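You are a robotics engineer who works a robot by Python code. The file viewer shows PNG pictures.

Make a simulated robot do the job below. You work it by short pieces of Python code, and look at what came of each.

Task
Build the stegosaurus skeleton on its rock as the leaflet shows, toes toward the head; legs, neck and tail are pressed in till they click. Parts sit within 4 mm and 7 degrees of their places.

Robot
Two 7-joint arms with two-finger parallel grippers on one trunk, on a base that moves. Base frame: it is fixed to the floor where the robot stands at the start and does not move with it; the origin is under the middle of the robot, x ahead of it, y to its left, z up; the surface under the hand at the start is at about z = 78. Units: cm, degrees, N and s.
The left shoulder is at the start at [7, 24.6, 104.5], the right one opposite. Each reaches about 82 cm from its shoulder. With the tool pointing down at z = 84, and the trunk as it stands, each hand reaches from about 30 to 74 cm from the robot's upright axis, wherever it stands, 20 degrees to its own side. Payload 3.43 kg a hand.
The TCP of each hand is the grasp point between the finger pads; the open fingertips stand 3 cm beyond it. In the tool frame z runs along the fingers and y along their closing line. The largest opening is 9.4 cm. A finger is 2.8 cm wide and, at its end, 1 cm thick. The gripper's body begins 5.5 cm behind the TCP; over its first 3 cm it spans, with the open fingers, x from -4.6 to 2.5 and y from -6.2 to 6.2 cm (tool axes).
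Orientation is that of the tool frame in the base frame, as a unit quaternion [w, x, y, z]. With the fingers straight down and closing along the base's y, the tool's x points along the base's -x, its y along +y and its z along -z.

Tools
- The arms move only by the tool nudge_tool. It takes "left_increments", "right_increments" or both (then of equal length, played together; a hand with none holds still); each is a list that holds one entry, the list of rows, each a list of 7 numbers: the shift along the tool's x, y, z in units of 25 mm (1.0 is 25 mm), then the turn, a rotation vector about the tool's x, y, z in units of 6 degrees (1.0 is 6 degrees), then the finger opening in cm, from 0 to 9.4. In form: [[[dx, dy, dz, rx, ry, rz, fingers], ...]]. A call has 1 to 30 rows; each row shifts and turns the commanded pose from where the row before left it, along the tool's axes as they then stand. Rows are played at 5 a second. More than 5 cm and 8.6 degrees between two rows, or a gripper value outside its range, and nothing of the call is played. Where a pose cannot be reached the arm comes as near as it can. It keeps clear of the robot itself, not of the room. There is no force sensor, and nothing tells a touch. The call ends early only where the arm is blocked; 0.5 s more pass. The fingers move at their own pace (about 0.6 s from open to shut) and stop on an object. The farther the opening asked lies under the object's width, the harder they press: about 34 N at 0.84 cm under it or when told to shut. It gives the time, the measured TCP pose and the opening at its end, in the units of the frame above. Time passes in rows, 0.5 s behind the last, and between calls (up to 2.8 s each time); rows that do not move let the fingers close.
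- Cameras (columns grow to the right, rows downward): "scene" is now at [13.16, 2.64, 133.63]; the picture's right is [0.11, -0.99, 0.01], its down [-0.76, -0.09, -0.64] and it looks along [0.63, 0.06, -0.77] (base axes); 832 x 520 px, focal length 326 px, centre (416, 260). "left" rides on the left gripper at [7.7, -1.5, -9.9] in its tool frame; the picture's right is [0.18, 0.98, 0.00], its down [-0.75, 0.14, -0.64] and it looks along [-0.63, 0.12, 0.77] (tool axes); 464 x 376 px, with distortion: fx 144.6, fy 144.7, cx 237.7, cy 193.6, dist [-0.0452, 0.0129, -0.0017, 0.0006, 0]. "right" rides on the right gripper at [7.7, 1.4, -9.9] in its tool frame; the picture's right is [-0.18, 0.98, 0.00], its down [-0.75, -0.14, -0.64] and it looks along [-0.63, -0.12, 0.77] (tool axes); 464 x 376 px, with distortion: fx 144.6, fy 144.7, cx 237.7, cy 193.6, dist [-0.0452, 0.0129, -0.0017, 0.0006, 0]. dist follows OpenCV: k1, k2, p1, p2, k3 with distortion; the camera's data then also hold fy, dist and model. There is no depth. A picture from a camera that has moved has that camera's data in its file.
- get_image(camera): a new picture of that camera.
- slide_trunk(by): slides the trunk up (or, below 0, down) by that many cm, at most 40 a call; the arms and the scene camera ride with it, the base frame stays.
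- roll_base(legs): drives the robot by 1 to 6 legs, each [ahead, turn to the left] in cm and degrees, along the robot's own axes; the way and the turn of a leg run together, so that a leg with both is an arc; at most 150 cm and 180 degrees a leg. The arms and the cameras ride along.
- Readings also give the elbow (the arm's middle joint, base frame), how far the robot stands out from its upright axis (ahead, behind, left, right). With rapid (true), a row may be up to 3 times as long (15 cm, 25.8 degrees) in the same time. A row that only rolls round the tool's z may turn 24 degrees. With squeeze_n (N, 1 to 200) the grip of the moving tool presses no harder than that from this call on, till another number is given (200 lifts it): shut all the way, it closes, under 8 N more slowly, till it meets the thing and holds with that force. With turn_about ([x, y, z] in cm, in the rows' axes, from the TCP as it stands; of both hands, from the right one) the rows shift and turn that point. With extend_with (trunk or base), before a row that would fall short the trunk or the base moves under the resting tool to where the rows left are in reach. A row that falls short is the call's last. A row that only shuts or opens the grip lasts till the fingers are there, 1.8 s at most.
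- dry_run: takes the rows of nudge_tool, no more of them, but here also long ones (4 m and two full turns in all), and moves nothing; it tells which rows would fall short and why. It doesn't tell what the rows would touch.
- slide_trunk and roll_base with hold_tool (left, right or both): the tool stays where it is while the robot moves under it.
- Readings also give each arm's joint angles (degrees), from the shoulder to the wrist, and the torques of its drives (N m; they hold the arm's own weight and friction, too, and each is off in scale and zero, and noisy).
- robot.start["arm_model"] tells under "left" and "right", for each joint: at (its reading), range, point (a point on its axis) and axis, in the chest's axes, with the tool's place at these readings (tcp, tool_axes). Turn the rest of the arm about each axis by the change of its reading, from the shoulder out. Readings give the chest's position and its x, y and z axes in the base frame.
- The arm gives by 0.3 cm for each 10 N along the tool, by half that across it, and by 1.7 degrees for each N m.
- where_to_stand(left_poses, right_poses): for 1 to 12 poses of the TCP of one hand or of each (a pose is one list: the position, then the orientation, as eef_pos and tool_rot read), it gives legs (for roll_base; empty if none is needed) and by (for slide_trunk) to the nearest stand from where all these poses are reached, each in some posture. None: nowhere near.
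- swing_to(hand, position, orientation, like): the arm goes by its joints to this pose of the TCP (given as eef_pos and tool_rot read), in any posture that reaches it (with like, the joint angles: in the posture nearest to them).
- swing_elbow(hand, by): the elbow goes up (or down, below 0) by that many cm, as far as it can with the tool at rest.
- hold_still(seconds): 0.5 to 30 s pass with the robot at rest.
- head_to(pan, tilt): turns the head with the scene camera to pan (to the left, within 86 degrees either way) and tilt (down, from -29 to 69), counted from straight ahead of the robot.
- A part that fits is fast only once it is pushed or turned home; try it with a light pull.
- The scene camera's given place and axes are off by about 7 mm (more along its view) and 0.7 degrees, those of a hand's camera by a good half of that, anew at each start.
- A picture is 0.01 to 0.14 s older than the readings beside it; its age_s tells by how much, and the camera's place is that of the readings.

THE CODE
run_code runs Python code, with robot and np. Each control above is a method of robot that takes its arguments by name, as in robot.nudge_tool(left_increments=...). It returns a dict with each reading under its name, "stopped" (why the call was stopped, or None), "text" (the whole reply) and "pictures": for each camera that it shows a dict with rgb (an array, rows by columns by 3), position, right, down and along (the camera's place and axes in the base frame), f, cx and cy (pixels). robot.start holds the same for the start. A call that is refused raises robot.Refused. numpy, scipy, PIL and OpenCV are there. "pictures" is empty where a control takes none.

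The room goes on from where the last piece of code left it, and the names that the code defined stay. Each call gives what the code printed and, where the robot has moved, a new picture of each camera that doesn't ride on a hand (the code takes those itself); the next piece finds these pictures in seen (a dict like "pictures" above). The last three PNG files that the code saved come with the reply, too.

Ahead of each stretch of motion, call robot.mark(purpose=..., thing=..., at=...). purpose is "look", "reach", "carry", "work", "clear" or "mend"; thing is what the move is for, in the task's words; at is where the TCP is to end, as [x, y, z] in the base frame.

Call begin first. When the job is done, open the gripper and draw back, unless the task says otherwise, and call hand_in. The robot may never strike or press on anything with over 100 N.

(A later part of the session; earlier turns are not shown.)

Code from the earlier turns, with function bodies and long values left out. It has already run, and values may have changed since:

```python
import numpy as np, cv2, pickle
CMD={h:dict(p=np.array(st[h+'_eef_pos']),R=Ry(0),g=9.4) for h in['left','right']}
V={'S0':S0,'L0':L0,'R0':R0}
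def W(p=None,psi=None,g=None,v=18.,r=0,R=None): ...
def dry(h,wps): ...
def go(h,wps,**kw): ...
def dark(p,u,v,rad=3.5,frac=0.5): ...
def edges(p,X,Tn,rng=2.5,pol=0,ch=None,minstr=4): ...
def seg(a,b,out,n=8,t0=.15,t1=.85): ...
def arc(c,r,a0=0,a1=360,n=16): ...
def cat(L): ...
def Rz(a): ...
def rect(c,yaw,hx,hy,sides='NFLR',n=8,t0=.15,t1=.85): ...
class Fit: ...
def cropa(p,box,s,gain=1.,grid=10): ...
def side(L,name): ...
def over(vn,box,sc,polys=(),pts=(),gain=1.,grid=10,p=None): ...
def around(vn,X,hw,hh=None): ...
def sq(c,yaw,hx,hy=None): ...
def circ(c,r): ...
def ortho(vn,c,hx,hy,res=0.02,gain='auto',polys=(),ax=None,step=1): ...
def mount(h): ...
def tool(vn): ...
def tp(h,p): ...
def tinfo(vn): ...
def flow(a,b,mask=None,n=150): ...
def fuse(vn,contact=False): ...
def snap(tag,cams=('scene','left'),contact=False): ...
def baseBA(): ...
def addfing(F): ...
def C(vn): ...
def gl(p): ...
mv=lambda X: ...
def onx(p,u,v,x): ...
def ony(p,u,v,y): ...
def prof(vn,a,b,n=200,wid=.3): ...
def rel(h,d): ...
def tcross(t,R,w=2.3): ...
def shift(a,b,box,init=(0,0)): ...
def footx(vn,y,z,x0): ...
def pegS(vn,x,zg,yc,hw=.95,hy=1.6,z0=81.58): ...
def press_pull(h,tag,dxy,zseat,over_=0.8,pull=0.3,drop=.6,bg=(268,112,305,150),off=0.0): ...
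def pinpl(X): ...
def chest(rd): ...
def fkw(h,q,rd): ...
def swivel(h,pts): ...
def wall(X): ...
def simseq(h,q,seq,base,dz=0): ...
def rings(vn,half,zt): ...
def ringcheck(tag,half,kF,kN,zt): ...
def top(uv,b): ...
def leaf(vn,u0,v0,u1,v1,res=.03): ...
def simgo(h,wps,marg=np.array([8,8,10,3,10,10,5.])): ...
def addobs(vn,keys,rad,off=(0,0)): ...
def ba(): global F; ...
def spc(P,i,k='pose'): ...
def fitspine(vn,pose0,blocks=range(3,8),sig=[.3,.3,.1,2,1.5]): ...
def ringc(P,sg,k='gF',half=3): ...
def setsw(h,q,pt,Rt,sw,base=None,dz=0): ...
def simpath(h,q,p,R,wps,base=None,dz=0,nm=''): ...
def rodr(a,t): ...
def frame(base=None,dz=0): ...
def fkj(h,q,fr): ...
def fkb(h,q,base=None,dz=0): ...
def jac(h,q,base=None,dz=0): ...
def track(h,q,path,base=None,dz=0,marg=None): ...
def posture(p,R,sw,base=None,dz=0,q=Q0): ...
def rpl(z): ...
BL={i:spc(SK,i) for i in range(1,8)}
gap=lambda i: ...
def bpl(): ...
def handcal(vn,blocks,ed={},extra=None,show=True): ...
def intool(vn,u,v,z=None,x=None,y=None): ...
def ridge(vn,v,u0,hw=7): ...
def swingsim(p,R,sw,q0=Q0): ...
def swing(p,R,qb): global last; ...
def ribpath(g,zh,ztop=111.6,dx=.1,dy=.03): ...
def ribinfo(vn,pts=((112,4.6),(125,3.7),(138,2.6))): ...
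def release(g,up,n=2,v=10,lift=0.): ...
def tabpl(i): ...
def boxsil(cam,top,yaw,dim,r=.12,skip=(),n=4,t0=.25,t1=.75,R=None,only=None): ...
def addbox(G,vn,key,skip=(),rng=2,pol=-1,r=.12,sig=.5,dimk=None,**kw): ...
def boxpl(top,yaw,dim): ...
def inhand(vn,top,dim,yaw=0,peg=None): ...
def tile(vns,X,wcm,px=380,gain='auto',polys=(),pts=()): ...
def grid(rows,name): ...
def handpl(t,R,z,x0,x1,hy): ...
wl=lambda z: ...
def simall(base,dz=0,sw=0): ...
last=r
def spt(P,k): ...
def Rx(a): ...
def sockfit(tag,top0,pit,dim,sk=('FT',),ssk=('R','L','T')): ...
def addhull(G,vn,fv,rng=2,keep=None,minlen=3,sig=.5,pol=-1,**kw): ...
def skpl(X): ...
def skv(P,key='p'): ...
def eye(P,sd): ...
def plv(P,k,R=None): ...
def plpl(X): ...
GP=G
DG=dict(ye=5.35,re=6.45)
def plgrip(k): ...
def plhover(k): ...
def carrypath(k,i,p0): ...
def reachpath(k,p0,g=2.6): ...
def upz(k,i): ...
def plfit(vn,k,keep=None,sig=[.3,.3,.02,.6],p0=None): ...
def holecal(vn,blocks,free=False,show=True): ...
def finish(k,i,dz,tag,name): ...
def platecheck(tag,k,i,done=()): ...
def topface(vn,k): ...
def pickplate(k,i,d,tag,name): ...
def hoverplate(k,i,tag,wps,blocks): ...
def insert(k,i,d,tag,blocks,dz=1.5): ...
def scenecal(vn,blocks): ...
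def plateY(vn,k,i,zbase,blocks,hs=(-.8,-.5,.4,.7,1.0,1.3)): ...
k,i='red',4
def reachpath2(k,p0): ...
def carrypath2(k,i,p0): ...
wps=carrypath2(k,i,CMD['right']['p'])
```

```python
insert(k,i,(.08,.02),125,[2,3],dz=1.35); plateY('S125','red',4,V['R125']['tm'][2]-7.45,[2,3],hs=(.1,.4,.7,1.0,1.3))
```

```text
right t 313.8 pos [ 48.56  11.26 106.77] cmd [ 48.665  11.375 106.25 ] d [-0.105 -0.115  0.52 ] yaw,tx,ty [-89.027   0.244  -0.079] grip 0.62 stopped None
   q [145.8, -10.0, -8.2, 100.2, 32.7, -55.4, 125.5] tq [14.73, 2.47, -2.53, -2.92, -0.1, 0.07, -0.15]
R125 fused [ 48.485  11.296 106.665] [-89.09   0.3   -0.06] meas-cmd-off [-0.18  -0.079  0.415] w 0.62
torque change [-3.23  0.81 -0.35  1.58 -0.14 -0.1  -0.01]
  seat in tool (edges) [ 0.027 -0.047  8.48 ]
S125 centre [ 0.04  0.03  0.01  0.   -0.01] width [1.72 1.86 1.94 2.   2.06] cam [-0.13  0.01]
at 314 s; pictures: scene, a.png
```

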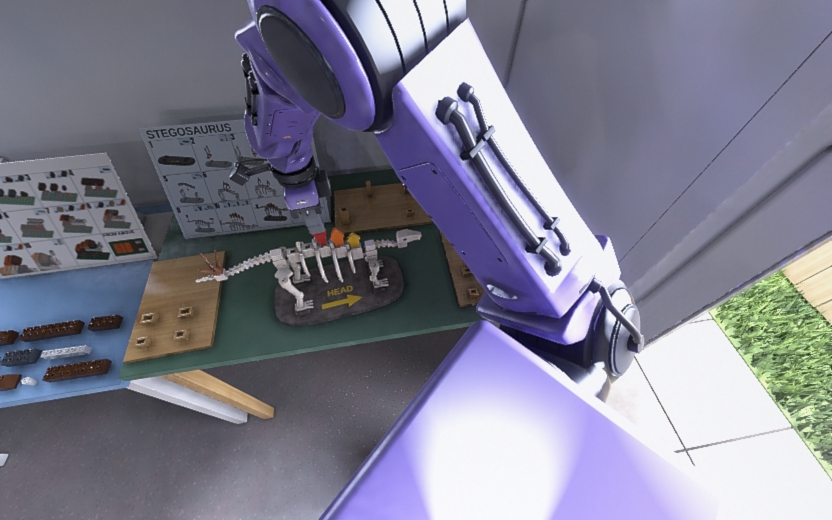

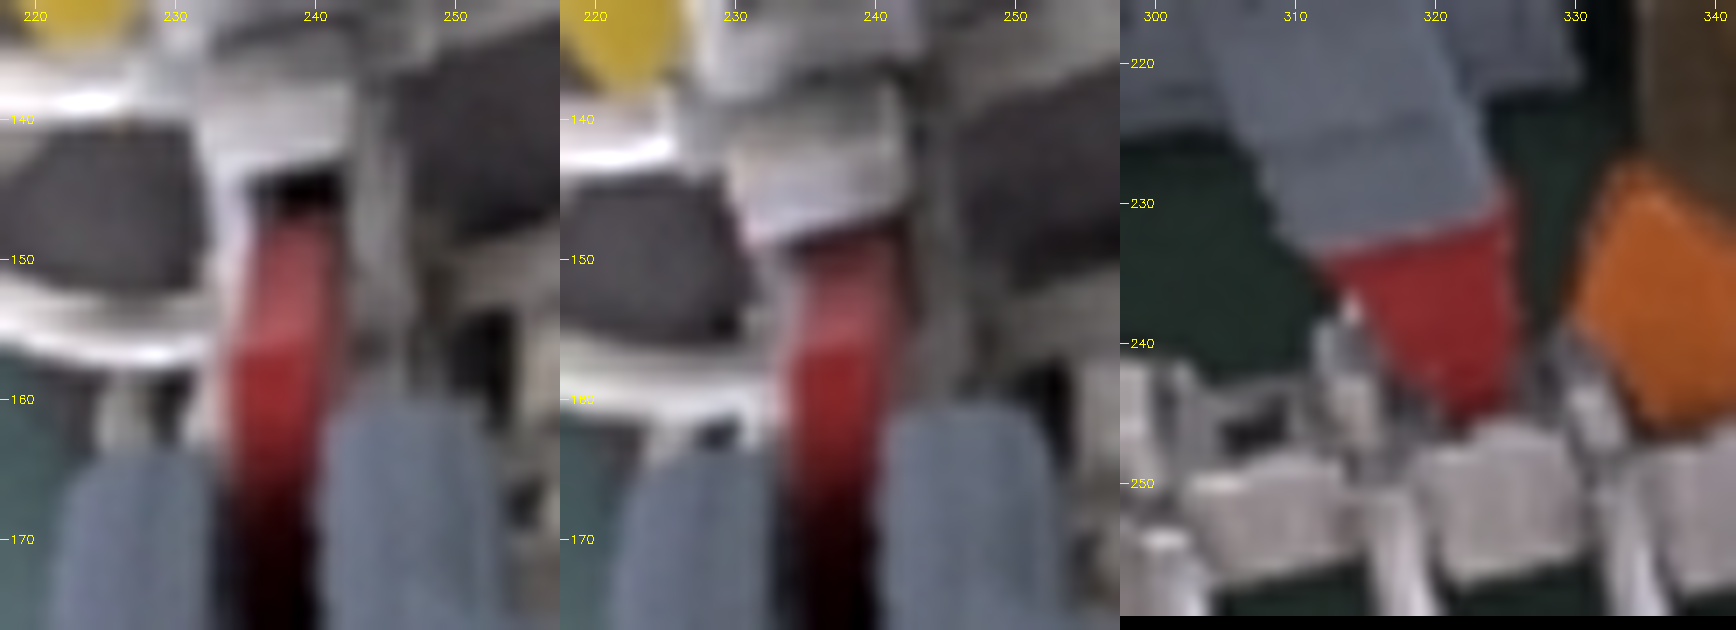

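```python
robot.mark(purpose='mend',thing='red plate',at=[48.57,11.38,105.75])
go('right',[W(rel('right',(-.02,0,.15)),v=1.0,r=.05),W(rel('right',(-.11,.01,.15)),v=.3),W(rel('right',(-.11,.01,-.1)),v=1.0)]); snap(126,('scene','right'),contact=True)
t,R,G=holecal('R126',[2,3],show=False); print('  seat in tool (edges)',(R.T@(BL[i]-t)).round(3))
plateY('S126','red',4,V['R126']['tm'][2]-7.45,[2,3],hs=(.1,.4,.7,1.0,1.3))
side([over(v_,(218,132,258,177),14,gain='auto') for v_ in ('R125','R126')]+[over('S126',around('S126',BL[i]+[0,0,2],22),14)],'a.png')
```

```text
right t 315.0 pos [ 48.56  11.28 106.18] cmd [ 48.555  11.385 106.15 ] d [ 0.005 -0.105  0.03 ] yaw,tx,ty [-89.19    0.079   0.244] grip 0.62 stopped None
   q [145.6, -10.1, -8.1, 100.5, 32.7, -54.8, 125.3] tq [17.05, 1.37, -2.46, -4.1, 0.01, -0.01, -0.1]
R126 fused [ 48.545  11.349 106.192] [-89.17   0.15   0.2 ] meas-cmd-off [-0.011 -0.036  0.041] w 0.62
  seat in tool (edges) [0.018 0.033 7.986]
S126 centre [0.01 0.01 0.03 0.03 0.03] width [1.78 1.9  1.98 2.02 2.06] cam [-0.13  0.03]
at 315 s; pictures: scene, a.png
```

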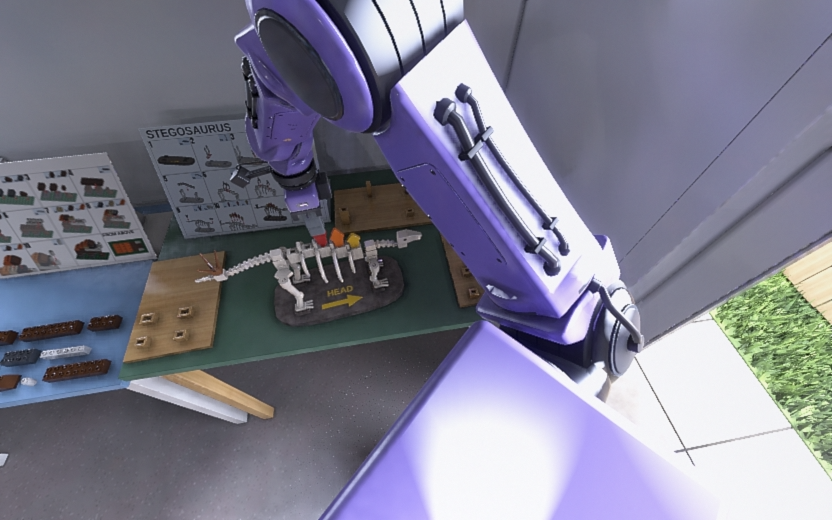

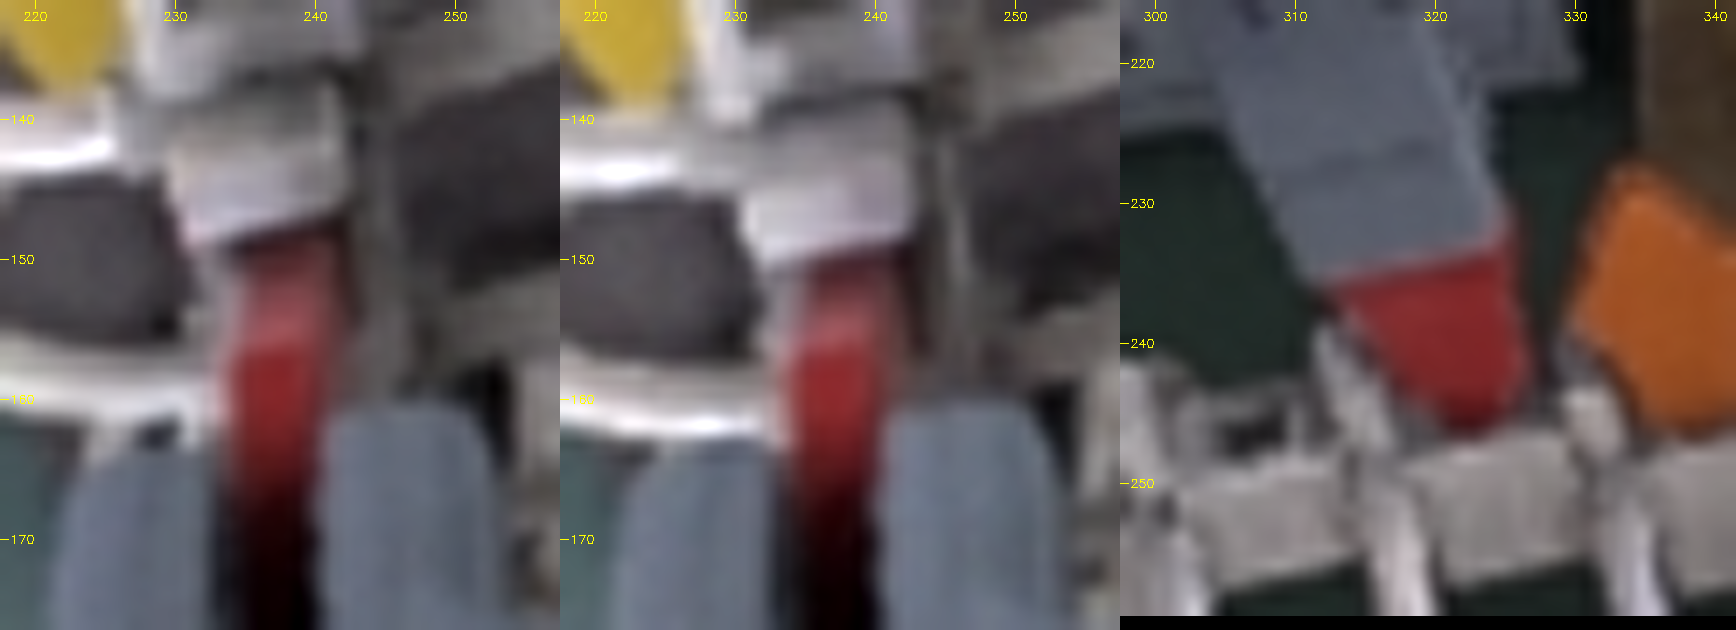

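```python
robot.mark(purpose='carry',thing='red plate',at=[48.56,11.38,105.7])
GP.P['hre'][0]=7.1
finish(k,i,.45,127,'red plate'); platecheck(127,k,i)
k2='or2'; wps=reachpath2(k2,CMD['right']['p']); simpath('right',np.array(last['right_joint angles']),CMD['right']['p'],CMD['right']['R'],wps); print([np.round(w['p'],1) for w in wps]); dry('right',wps+[W(plgrip(k2),v=6)])
```

```text
right t 315.8 pos [ 48.49  11.3  105.76] cmd [ 48.555  11.385 105.7  ] d [-0.065 -0.085  0.06 ] yaw,tx,ty [-89.19    0.161   0.163] grip 0.62 stopped None
   q [145.2, -10.1, -8.0, 100.7, 32.6, -54.1, 125.1] tq [17.0, 1.78, -2.45, -4.02, 0.02, 0.01, -0.11]
right t 317.8 pos [ 48.58  11.3  109.87] cmd [ 48.555  11.385 109.65 ] d [ 0.025 -0.085  0.22 ] yaw,tx,ty [-89.19    0.161   0.163] grip 2.63 stopped None
   q [149.8, -10.4, -8.3, 100.0, 33.3, -60.4, 127.8] tq [17.12, 2.49, -2.71, -5.14, 0.08, 0.03, -0.06]
R127 fused [ 48.55   11.324 109.812] [-89.2    0.18   0.11] meas-cmd-off [-0.008 -0.092  0.242] w 2.63
vs seat [-0.19 -0.11 -0.07  1.52] [0.22 0.06 0.26 2.9 ]
         n18 q [151.  39. -49. 117.   8. -18.  72.] j1max 160 j2min -12 |j6|min 18 j7max 128 j4max 131 elb [ 33. -23. 141.] sw -1 d 44.2 wall 17.1
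[array([ 43. ,   8.9, 109.7]), array([ 42.5, -14. ,  98.5]), array([ 44. , -28.9,  93.3]), array([ 44. , -28.9,  91.1])]
22 rows: every row is in reach
at 318 s; pictures: scene, a.png
```

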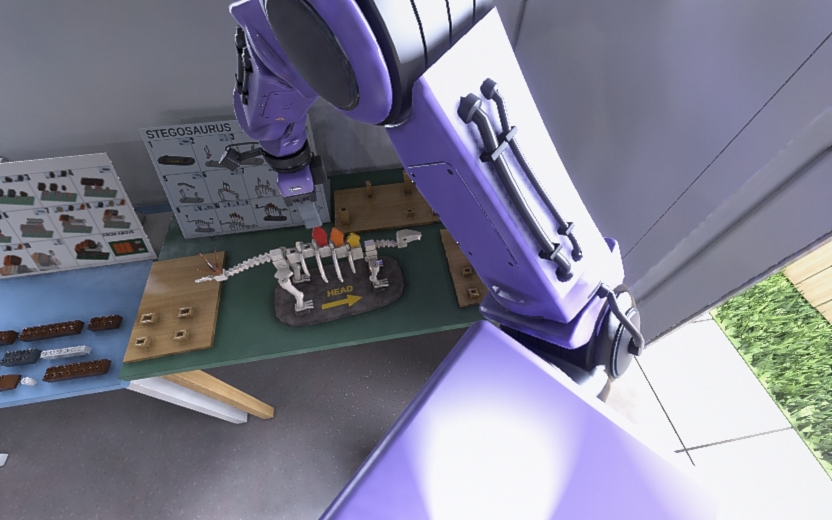

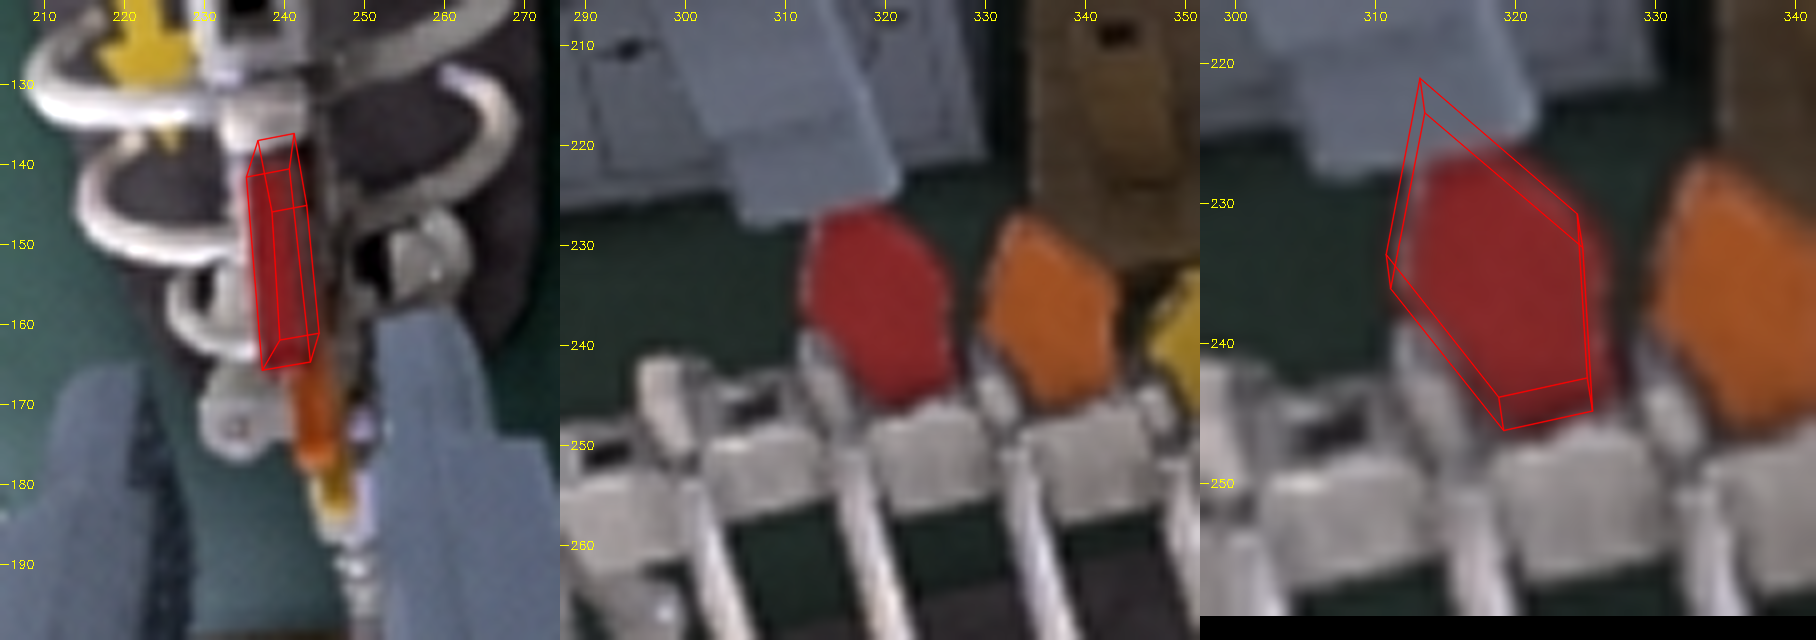

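```python
k,i='or2',3
robot.mark(purpose='reach',thing='orange plate',at=[float(x) for x in plgrip(k).round(2)])
go('right',wps); snap(128,('scene','right')); tf=topface('R128',k); print(last['right_elbow'],wall(np.array(last['right_elbow'])),tf)
side([over('R128',(205,110,275,190),10,polys=plpl(plv(GP.P,k)),gain='auto'),over('R128',(205,110,275,190),10,gain='auto')],'a.png')
```

```text
right t 321.9 pos [ 44.01 -29.    91.14] cmd [ 43.956 -28.852  91.114] d [ 0.054 -0.148  0.026] yaw,tx,ty [-95.591   0.162  -0.008] grip 2.63 stopped None
   q [150.8, 39.0, -49.5, 116.7, 9.5, -18.3, 71.0] tq [9.94, -10.21, -0.97, -1.56, 0.13, 0.02, -0.08]
R128 fused [ 43.901 -28.913  91.144] [-95.64   0.17   0.01] meas-cmd-off [-0.083 -0.092  0.045] w 2.63
[32.21, -24.09, 141.67] [18.334] [0.016 0.023 0.007]
at 322 s; pictures: scene, a.png
```

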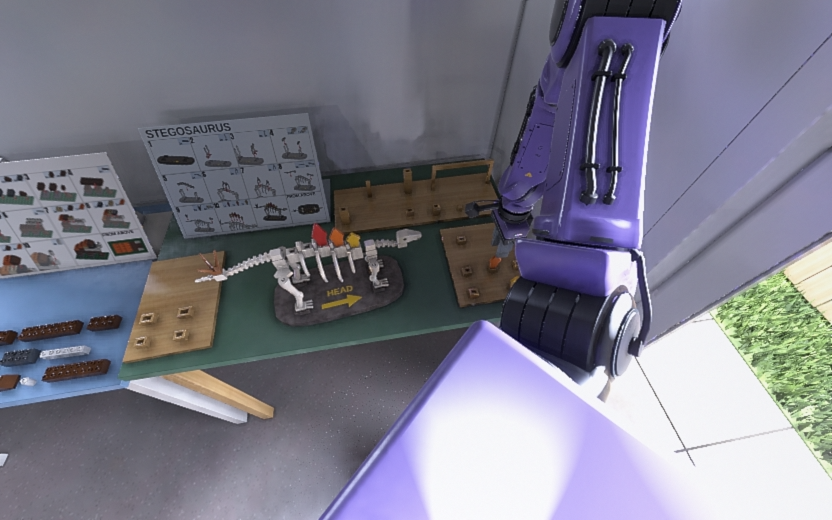

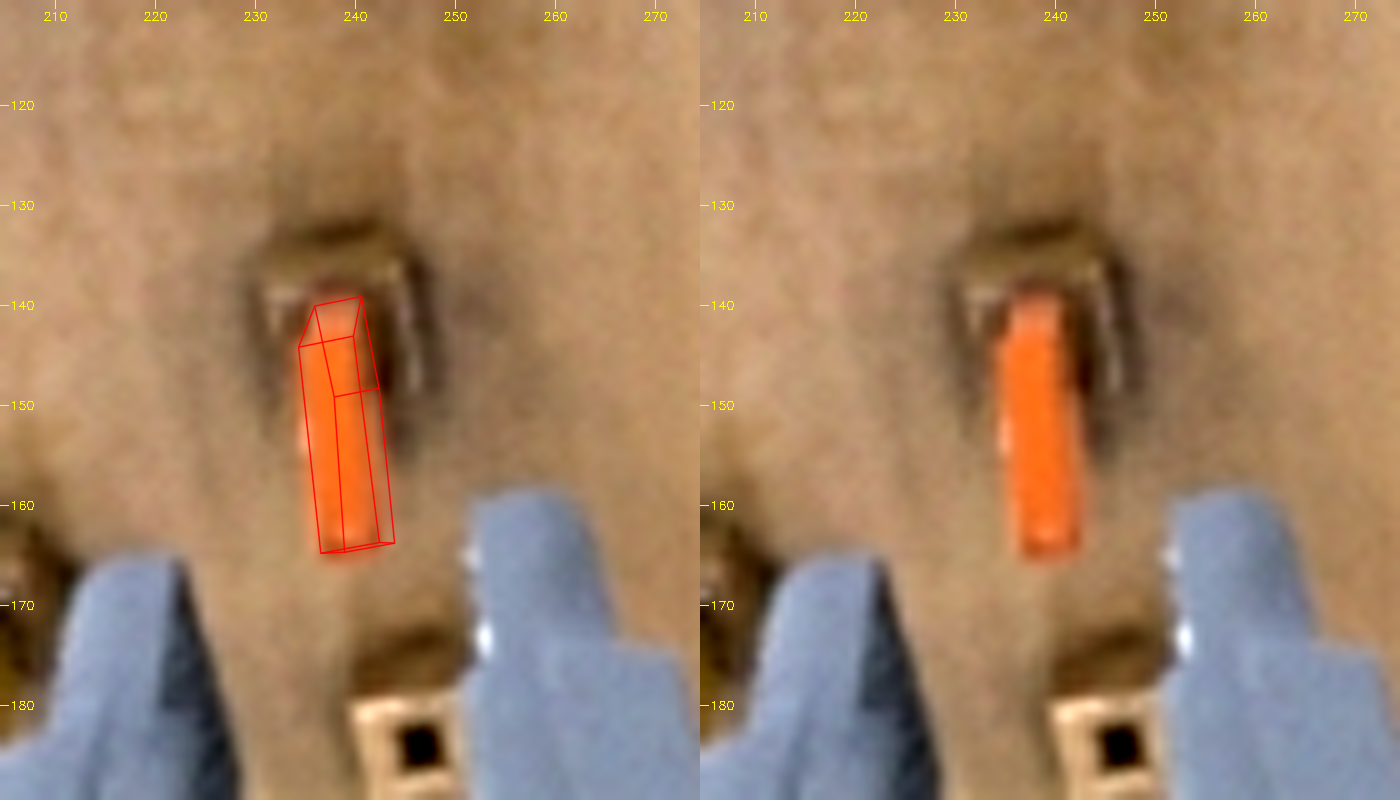

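```python
pickplate(k,i,(.03,0.02),129,'orange plate')
def carrypath3(k,i,p0,dx,dy):
    zs=BL[i][2]+DG[k[:2]]; x,y=BL[i][0]+dx,BL[i][1]+dy; zt=zs+4.6
    return [W(p0+[0,1,5],v=12,r=3.5),W((42.2,-12,100.5),v=20,r=9),W((42.2,y-1.5,zt),v=20,r=5.5),W((x,y,zt),-89.1,v=14,r=1.5),W((x,y,zs+2.4),v=6),W((x,y,zs+1.4),v=1.8)]
wps=carrypath3(k,i,CMD['right']['p'],-.09,-.03); simpath('right',np.array(last['right_joint angles']),CMD['right']['p'],CMD['right']['R'],wps); print([np.round(w['p'],1) for w in wps]); dry('right',wps)
```

```text
right t 323.3 pos [ 43.77 -28.85  86.74] cmd [ 43.986 -28.832  86.55 ] d [-0.216 -0.018  0.19 ] yaw,tx,ty [-95.676   0.085   0.077] grip 2.63 stopped None
   q [143.0, 45.3, -44.0, 112.5, 8.4, -13.2, 69.7] tq [10.27, -8.89, -1.03, -0.62, 0.01, 0.16, -0.13]
R129 fused [ 43.825 -28.819  86.66 ] [-95.69   0.08   0.01] meas-cmd-off [-0.242  0.019  0.164] w 2.63
right t 324.5 pos [ 43.82 -28.88  86.77] cmd [ 43.986 -28.832  86.55 ] d [-0.166 -0.048  0.22 ] yaw,tx,ty [-95.676   0.      0.   ] grip 0.61 stopped None
   q [142.8, 45.2, -43.9, 112.4, 8.4, -13.4, 69.8] tq [9.92, -8.28, -1.41, -0.64, -0.01, 0.04, -0.14]
R130 fused [ 43.91  -28.856  86.685] [-95.68  -0.02  -0.  ] meas-cmd-off [-0.114 -0.035  0.202] w 0.61
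right t 325.7 pos [ 43.84 -28.98  88.69] cmd [ 43.986 -28.832  88.55 ] d [-0.146 -0.148  0.14 ] yaw,tx,ty [-95.676   0.      0.   ] grip 0.61 stopped None
   q [146.1, 42.4, -46.4, 114.3, 9.4, -15.4, 70.1] tq [9.95, -9.77, -0.71, -1.55, 0.13, 0.01, -0.05]
R131 fused [ 43.895 -28.915  88.62 ] [-95.67  -0.03   0.02] meas-cmd-off [-0.136 -0.123  0.105] w 0.61
         n24 q [143. -14.  -8.  96.  36. -58. 128.] j1max 159 j2min -17 |j6|min 16 j7max 133 j4max 132 elb [ 24.   3. 145.] sw -16 d 46.5 wall 17.1
[array([ 44. , -27.8,  93.6]), array([ 42.2, -12. , 100.5]), array([ 42.2,  13.1, 109.3]), array([ 48.5,  14.6, 109.3]), array([ 48.5,  14.6, 107.1]), array([ 48.5,  14.6, 106.1])]
24 rows: every row is in reach
at 326 s; pictures: scene, a.png
```

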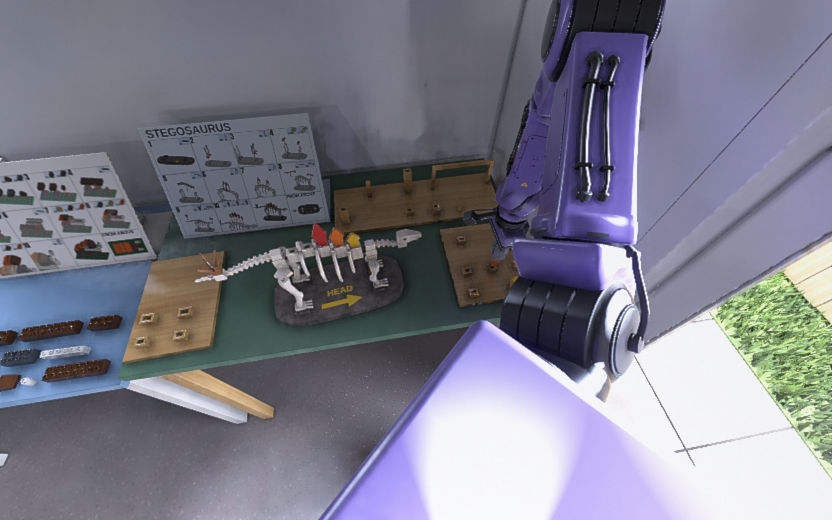

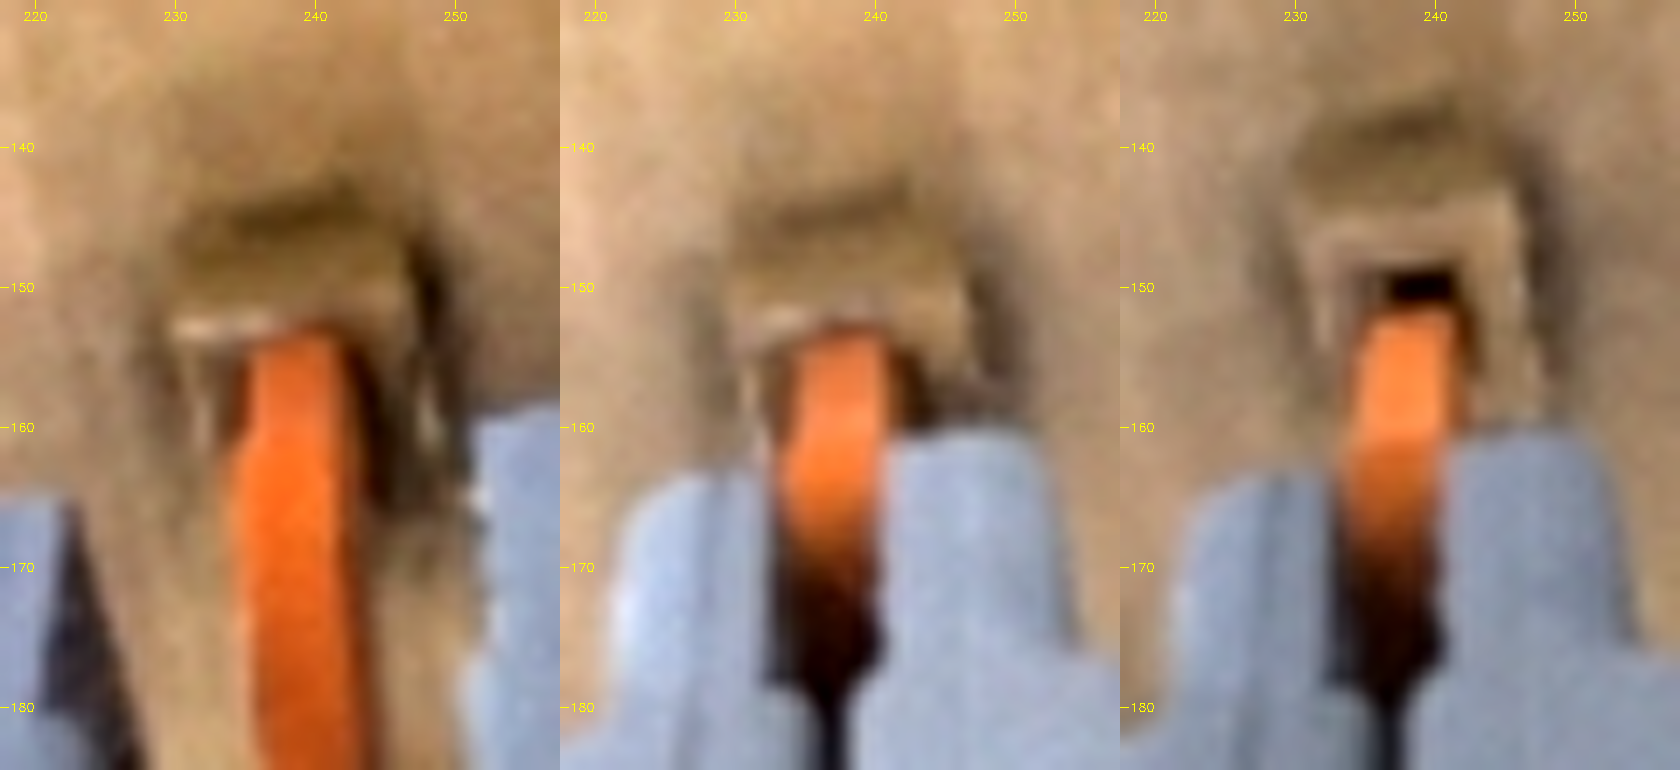

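```python
print('peg',[intool('R131',u,v,z=7.3).round(2) for u,v in((236.2,151.9),(241.2,151.2))])
hoverplate(k,i,132,wps,[2])
plateY('S132','or2',3,V['R132']['tm'][2]-6.1,[2])
side([over(v_,(222,135,254,170),20,gain='auto') for v_ in ('R131','R132')]+[over('S132',around('S132',BL[i]+[0,0,1],16),22)],'b.png')
```

```text
peg [array([ 0.47, -0.25,  7.3 ]), array([0.45, 0.36, 7.3 ])]
right t 331.1 pos [ 48.45  14.51 106.26] cmd [ 48.518  14.578 106.129] d [-0.068 -0.068  0.131] yaw,tx,ty [-89.514   0.081   0.081] grip 0.61 stopped None
   q [143.3, -10.8, -5.1, 95.6, 31.0, -56.7, 131.5] tq [18.9, 1.95, -2.27, -4.64, -0.03, 0.16, -0.14]
R132 fused [ 48.459  14.56  106.159] [-89.42   0.12   0.05] meas-cmd-off [-0.088 -0.027  0.045] w 0.61
[23.9, 0.61, 145.35]
hand in skeleton frame [ 48.579  14.613 106.103] [-89.41   0.15  -0.  ] shift [ 0.12   0.053 -0.056]
  seat in tool (dark holes) [-0.024  0.028  7.374]
  seat in tool (edges) [-0.001  0.005  7.453] cost 7.5
S132 centre [0.11 0.1  0.13 0.11 0.1  0.05] width [1.18 1.32 1.9  1.98 2.04 2.1 ] cam [-0.15  0.  ]
at 331 s; pictures: scene, a.png, b.png
```

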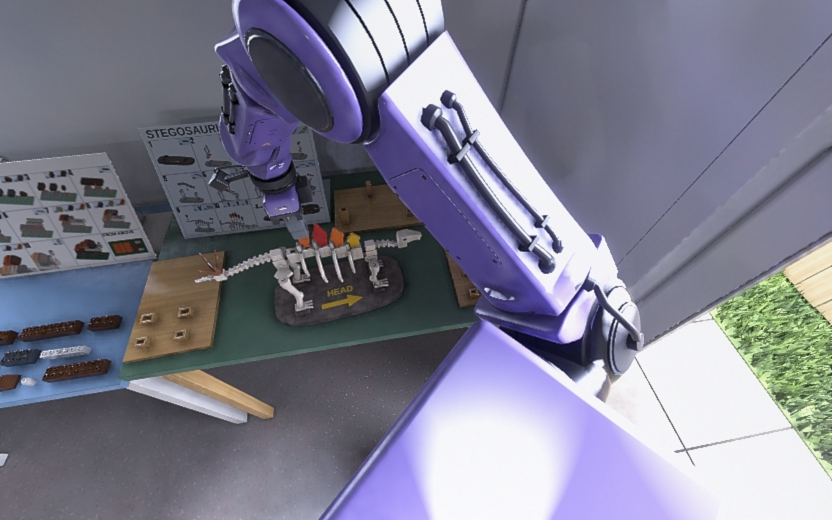

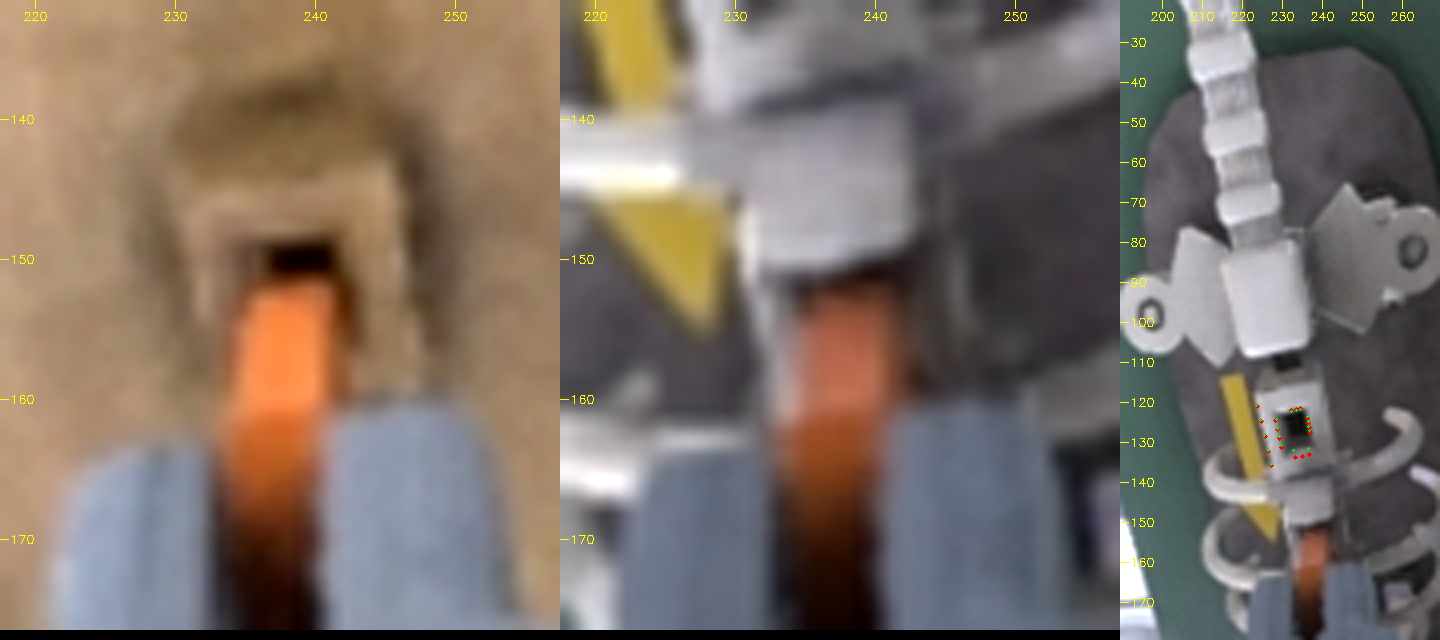

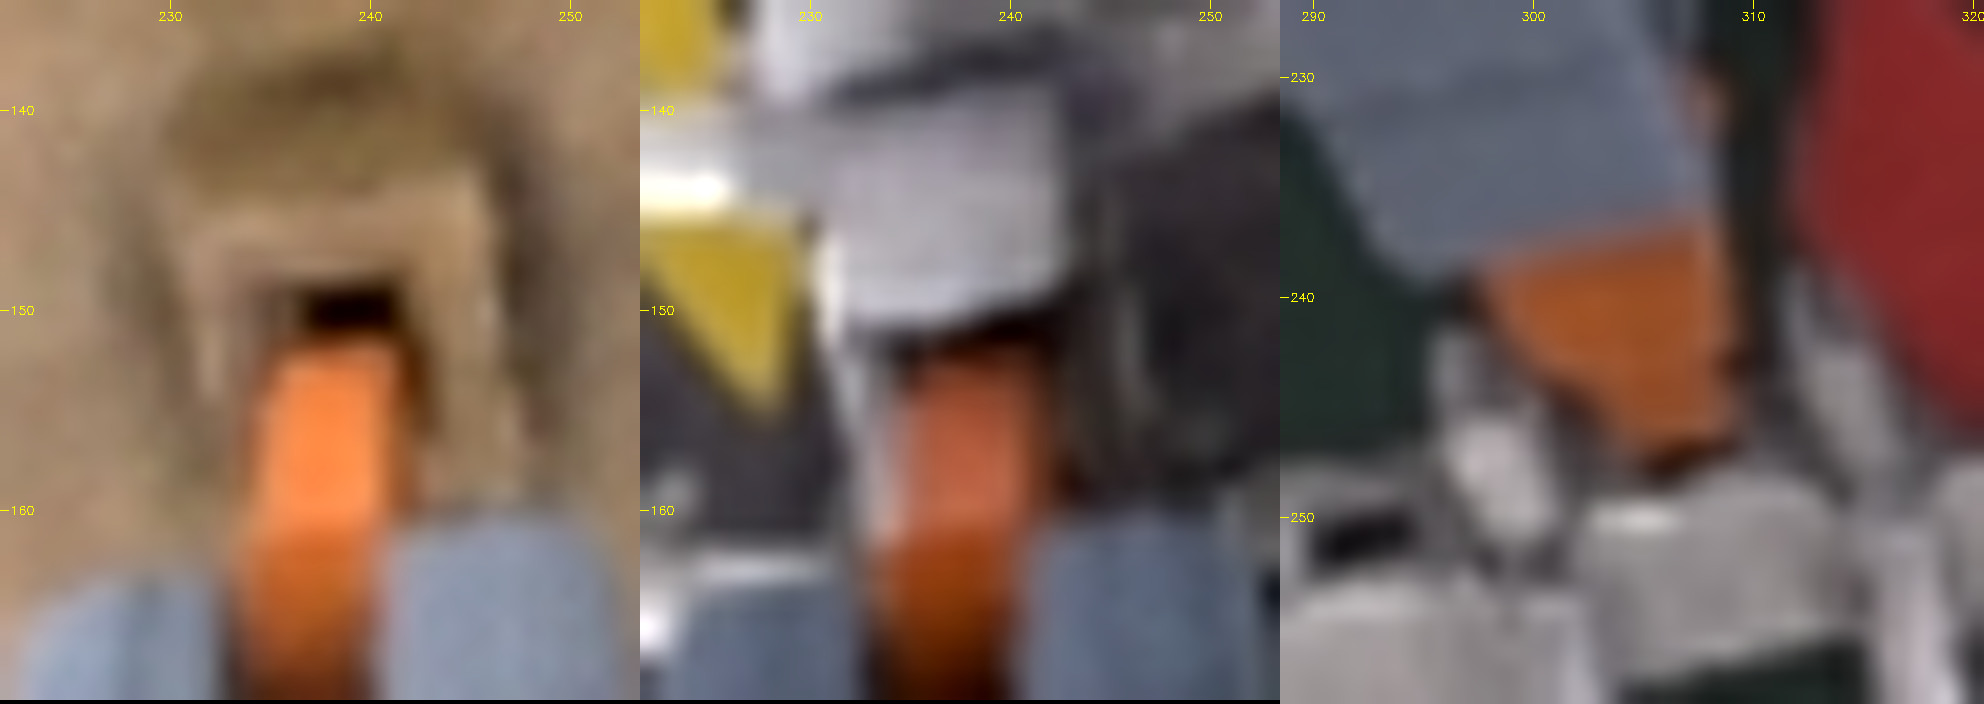

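```python
import inspect
robot.mark(purpose='carry',thing='orange plate',at=[48.49,14.53,104.9])
tq0=np.array(last['right_joint torques'])
go('right',[W(rel('right',(-.025,-.04,-.1)),v=1.0,r=.03),W(rel('right',(-.025,-.04,-.8)),v=1.4)]); snap(133,('scene','right'),contact=True)
print('torque change',(np.array(last['right_joint torques'])-tq0).round(2))
t,R,G=holecal('R133',[2],show=False); print('  seat in tool (edges)',(R.T@(BL[i]-t)).round(3))
side([over(v_,(218,132,258,177),14,gain='auto') for v_ in ('R132','R133')]+[over('S133',around('S133',BL[i]+[0,0,2],22),14)],'a.png')
```

```text
right t 332.4 pos [ 48.63  14.43 105.37] cmd [ 48.493  14.538 105.329] d [ 0.137 -0.108  0.041] yaw,tx,ty [-89.19    0.243   0.083] grip 0.61 stopped None
   q [142.4, -10.7, -5.1, 95.7, 30.9, -55.4, 130.8] tq [18.05, 2.86, -2.58, -4.72, -0.06, -0.07, -0.08]
R133 fused [ 48.564  14.491 105.346] [-89.23   0.23   0.07] meas-cmd-off [ 0.071 -0.048  0.017] w 0.61
torque change [-0.85  0.91 -0.31 -0.08 -0.03 -0.23  0.06]
  seat in tool (edges) [ 0.031 -0.021  6.686]
at 332 s; pictures: scene, a.png
```

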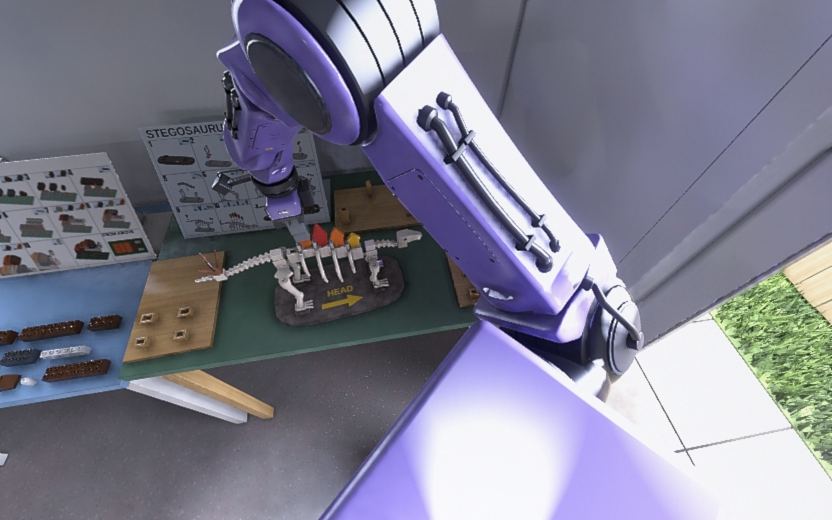

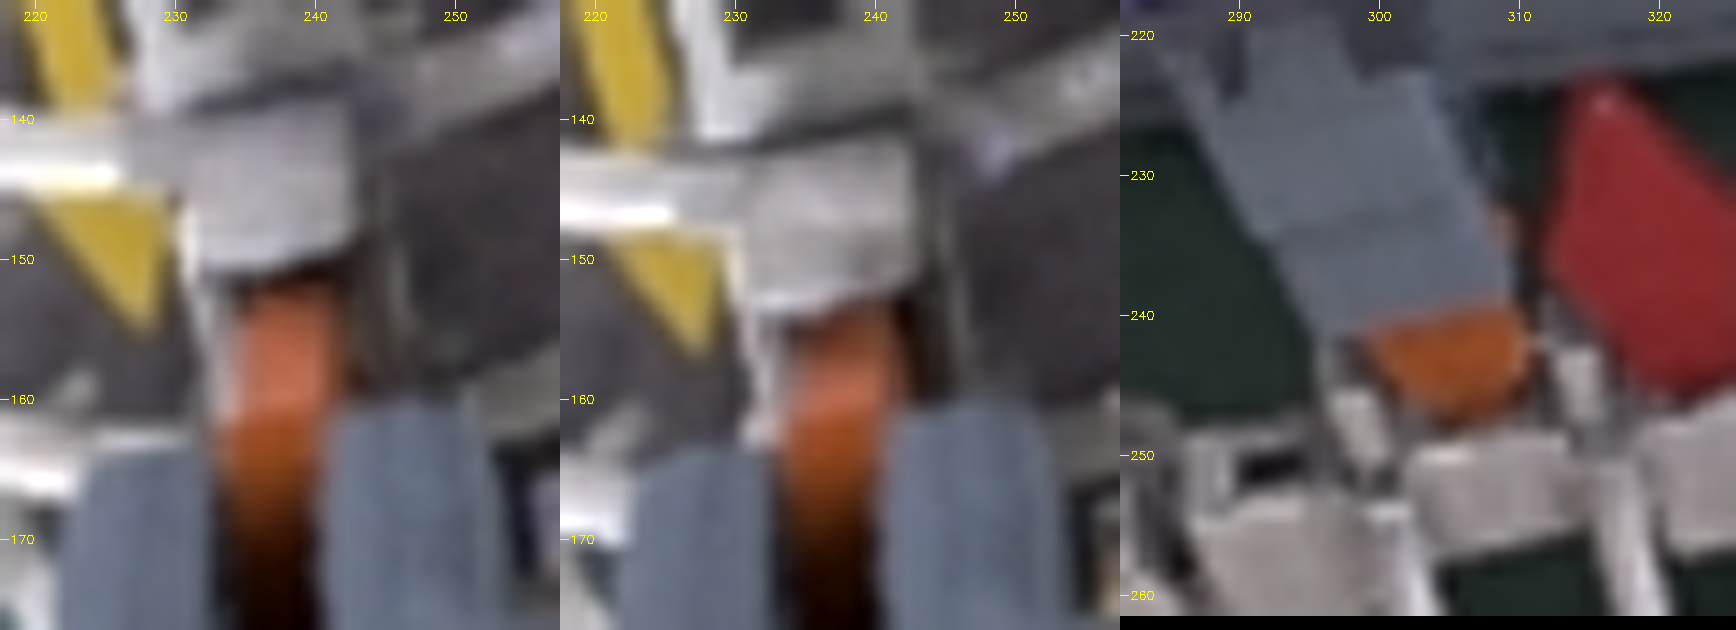

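```python
finish(k,i,.48,134,'orange plate'); platecheck(134,k,i)
```

```text
right t 333.1 pos [ 48.53  14.47 104.82] cmd [ 48.493  14.538 104.849] d [ 0.037 -0.068 -0.029] yaw,tx,ty [-89.189   0.244  -0.079] grip 0.61 stopped None
   q [141.9, -10.9, -5.1, 95.8, 30.8, -54.6, 130.6] tq [17.55, 1.94, -2.27, -3.88, -0.02, -0.04, -0.12]
right t 335.2 pos [ 48.38  14.47 108.92] cmd [ 48.493  14.538 108.793] d [-0.113 -0.068  0.127] yaw,tx,ty [-89.514   0.081  -0.081] grip 2.59 stopped None
   q [146.6, -10.9, -5.2, 95.5, 31.6, -60.6, 133.0] tq [18.27, 3.06, -2.41, -4.87, 0.07, 0.01, -0.08]
R134 fused [ 48.425  14.518 108.879] [-89.46   0.13  -0.1 ] meas-cmd-off [-0.102 -0.03   0.128] w 2.59
vs seat [-0.15 -0.18 -0.15  1.05] [0.22 0.07 0.26 2.8 ]
at 335 s; pictures: scene, a.png
```

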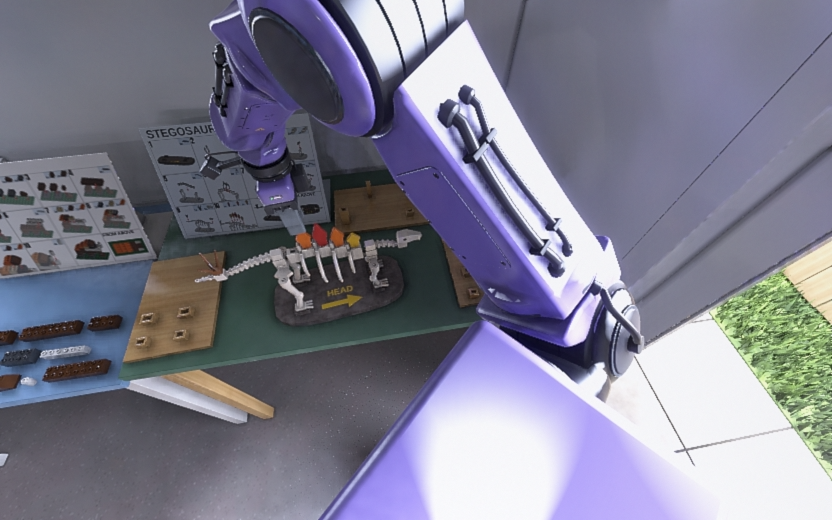

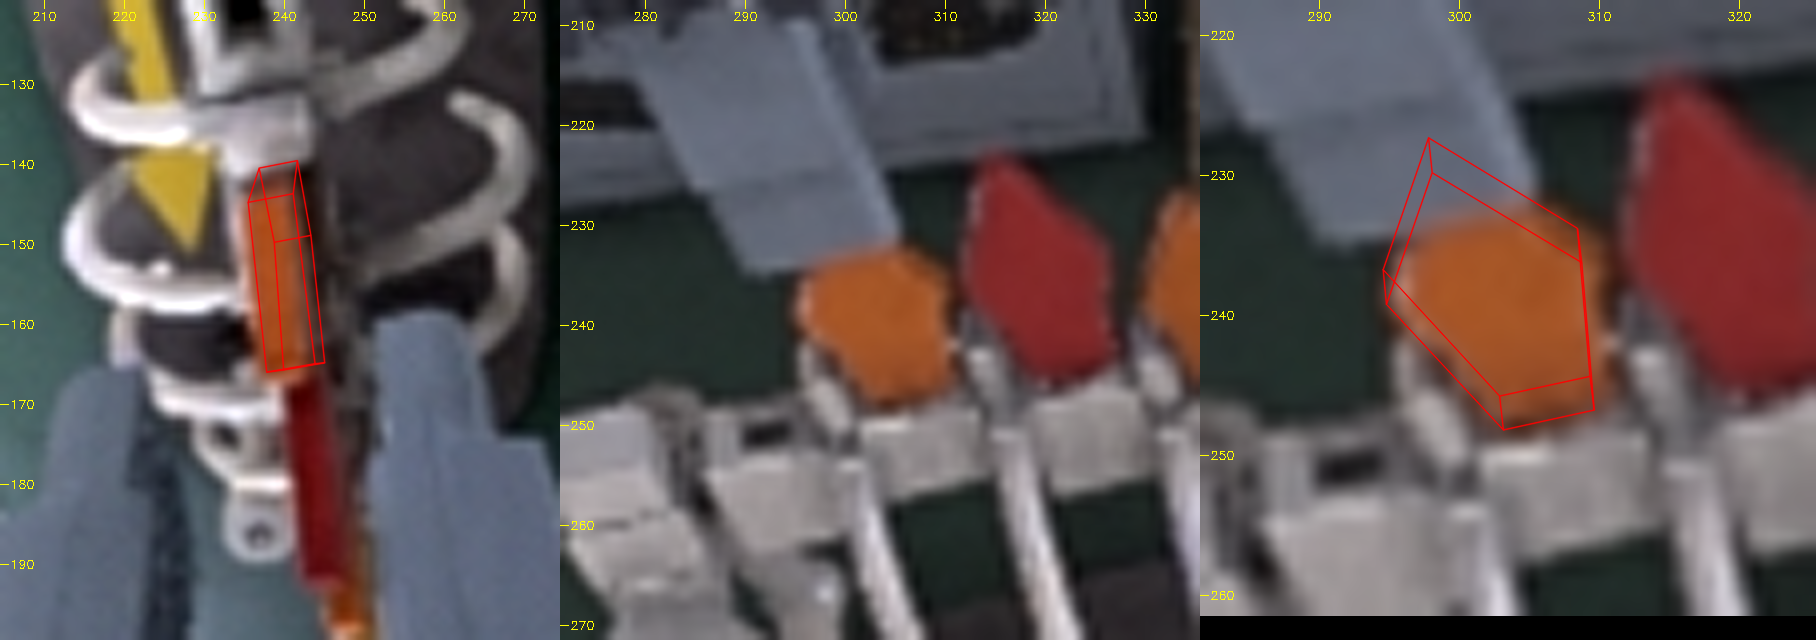

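```python
k,i='ye2',2
wps=reachpath2(k,CMD['right']['p'])
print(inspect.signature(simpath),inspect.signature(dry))
print(plhover(k),plgrip(k),GP.P[k])
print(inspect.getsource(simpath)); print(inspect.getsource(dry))
side([over(v_,(195,40,275,180),6,gain='auto') for v_ in ('R132','R133','R134')],'a.png')
```

```text
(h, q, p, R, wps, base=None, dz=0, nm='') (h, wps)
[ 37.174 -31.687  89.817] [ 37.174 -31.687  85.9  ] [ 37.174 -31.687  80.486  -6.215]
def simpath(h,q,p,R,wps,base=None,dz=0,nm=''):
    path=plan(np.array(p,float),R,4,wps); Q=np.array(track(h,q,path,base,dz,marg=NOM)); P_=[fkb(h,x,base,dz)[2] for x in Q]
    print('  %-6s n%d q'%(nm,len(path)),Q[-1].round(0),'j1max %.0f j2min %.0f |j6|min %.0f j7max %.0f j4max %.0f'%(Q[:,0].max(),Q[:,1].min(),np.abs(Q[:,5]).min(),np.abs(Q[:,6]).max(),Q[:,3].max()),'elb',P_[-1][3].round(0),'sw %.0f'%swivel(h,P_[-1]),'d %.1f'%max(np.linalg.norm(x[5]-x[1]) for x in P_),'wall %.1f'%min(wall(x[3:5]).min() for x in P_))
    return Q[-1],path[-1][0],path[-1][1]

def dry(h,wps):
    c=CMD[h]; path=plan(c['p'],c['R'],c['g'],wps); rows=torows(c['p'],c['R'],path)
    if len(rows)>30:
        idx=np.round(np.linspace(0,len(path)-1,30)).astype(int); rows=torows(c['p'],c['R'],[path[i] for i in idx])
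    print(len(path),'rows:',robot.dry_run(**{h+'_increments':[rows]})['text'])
at 335 s; pictures: a.png
```

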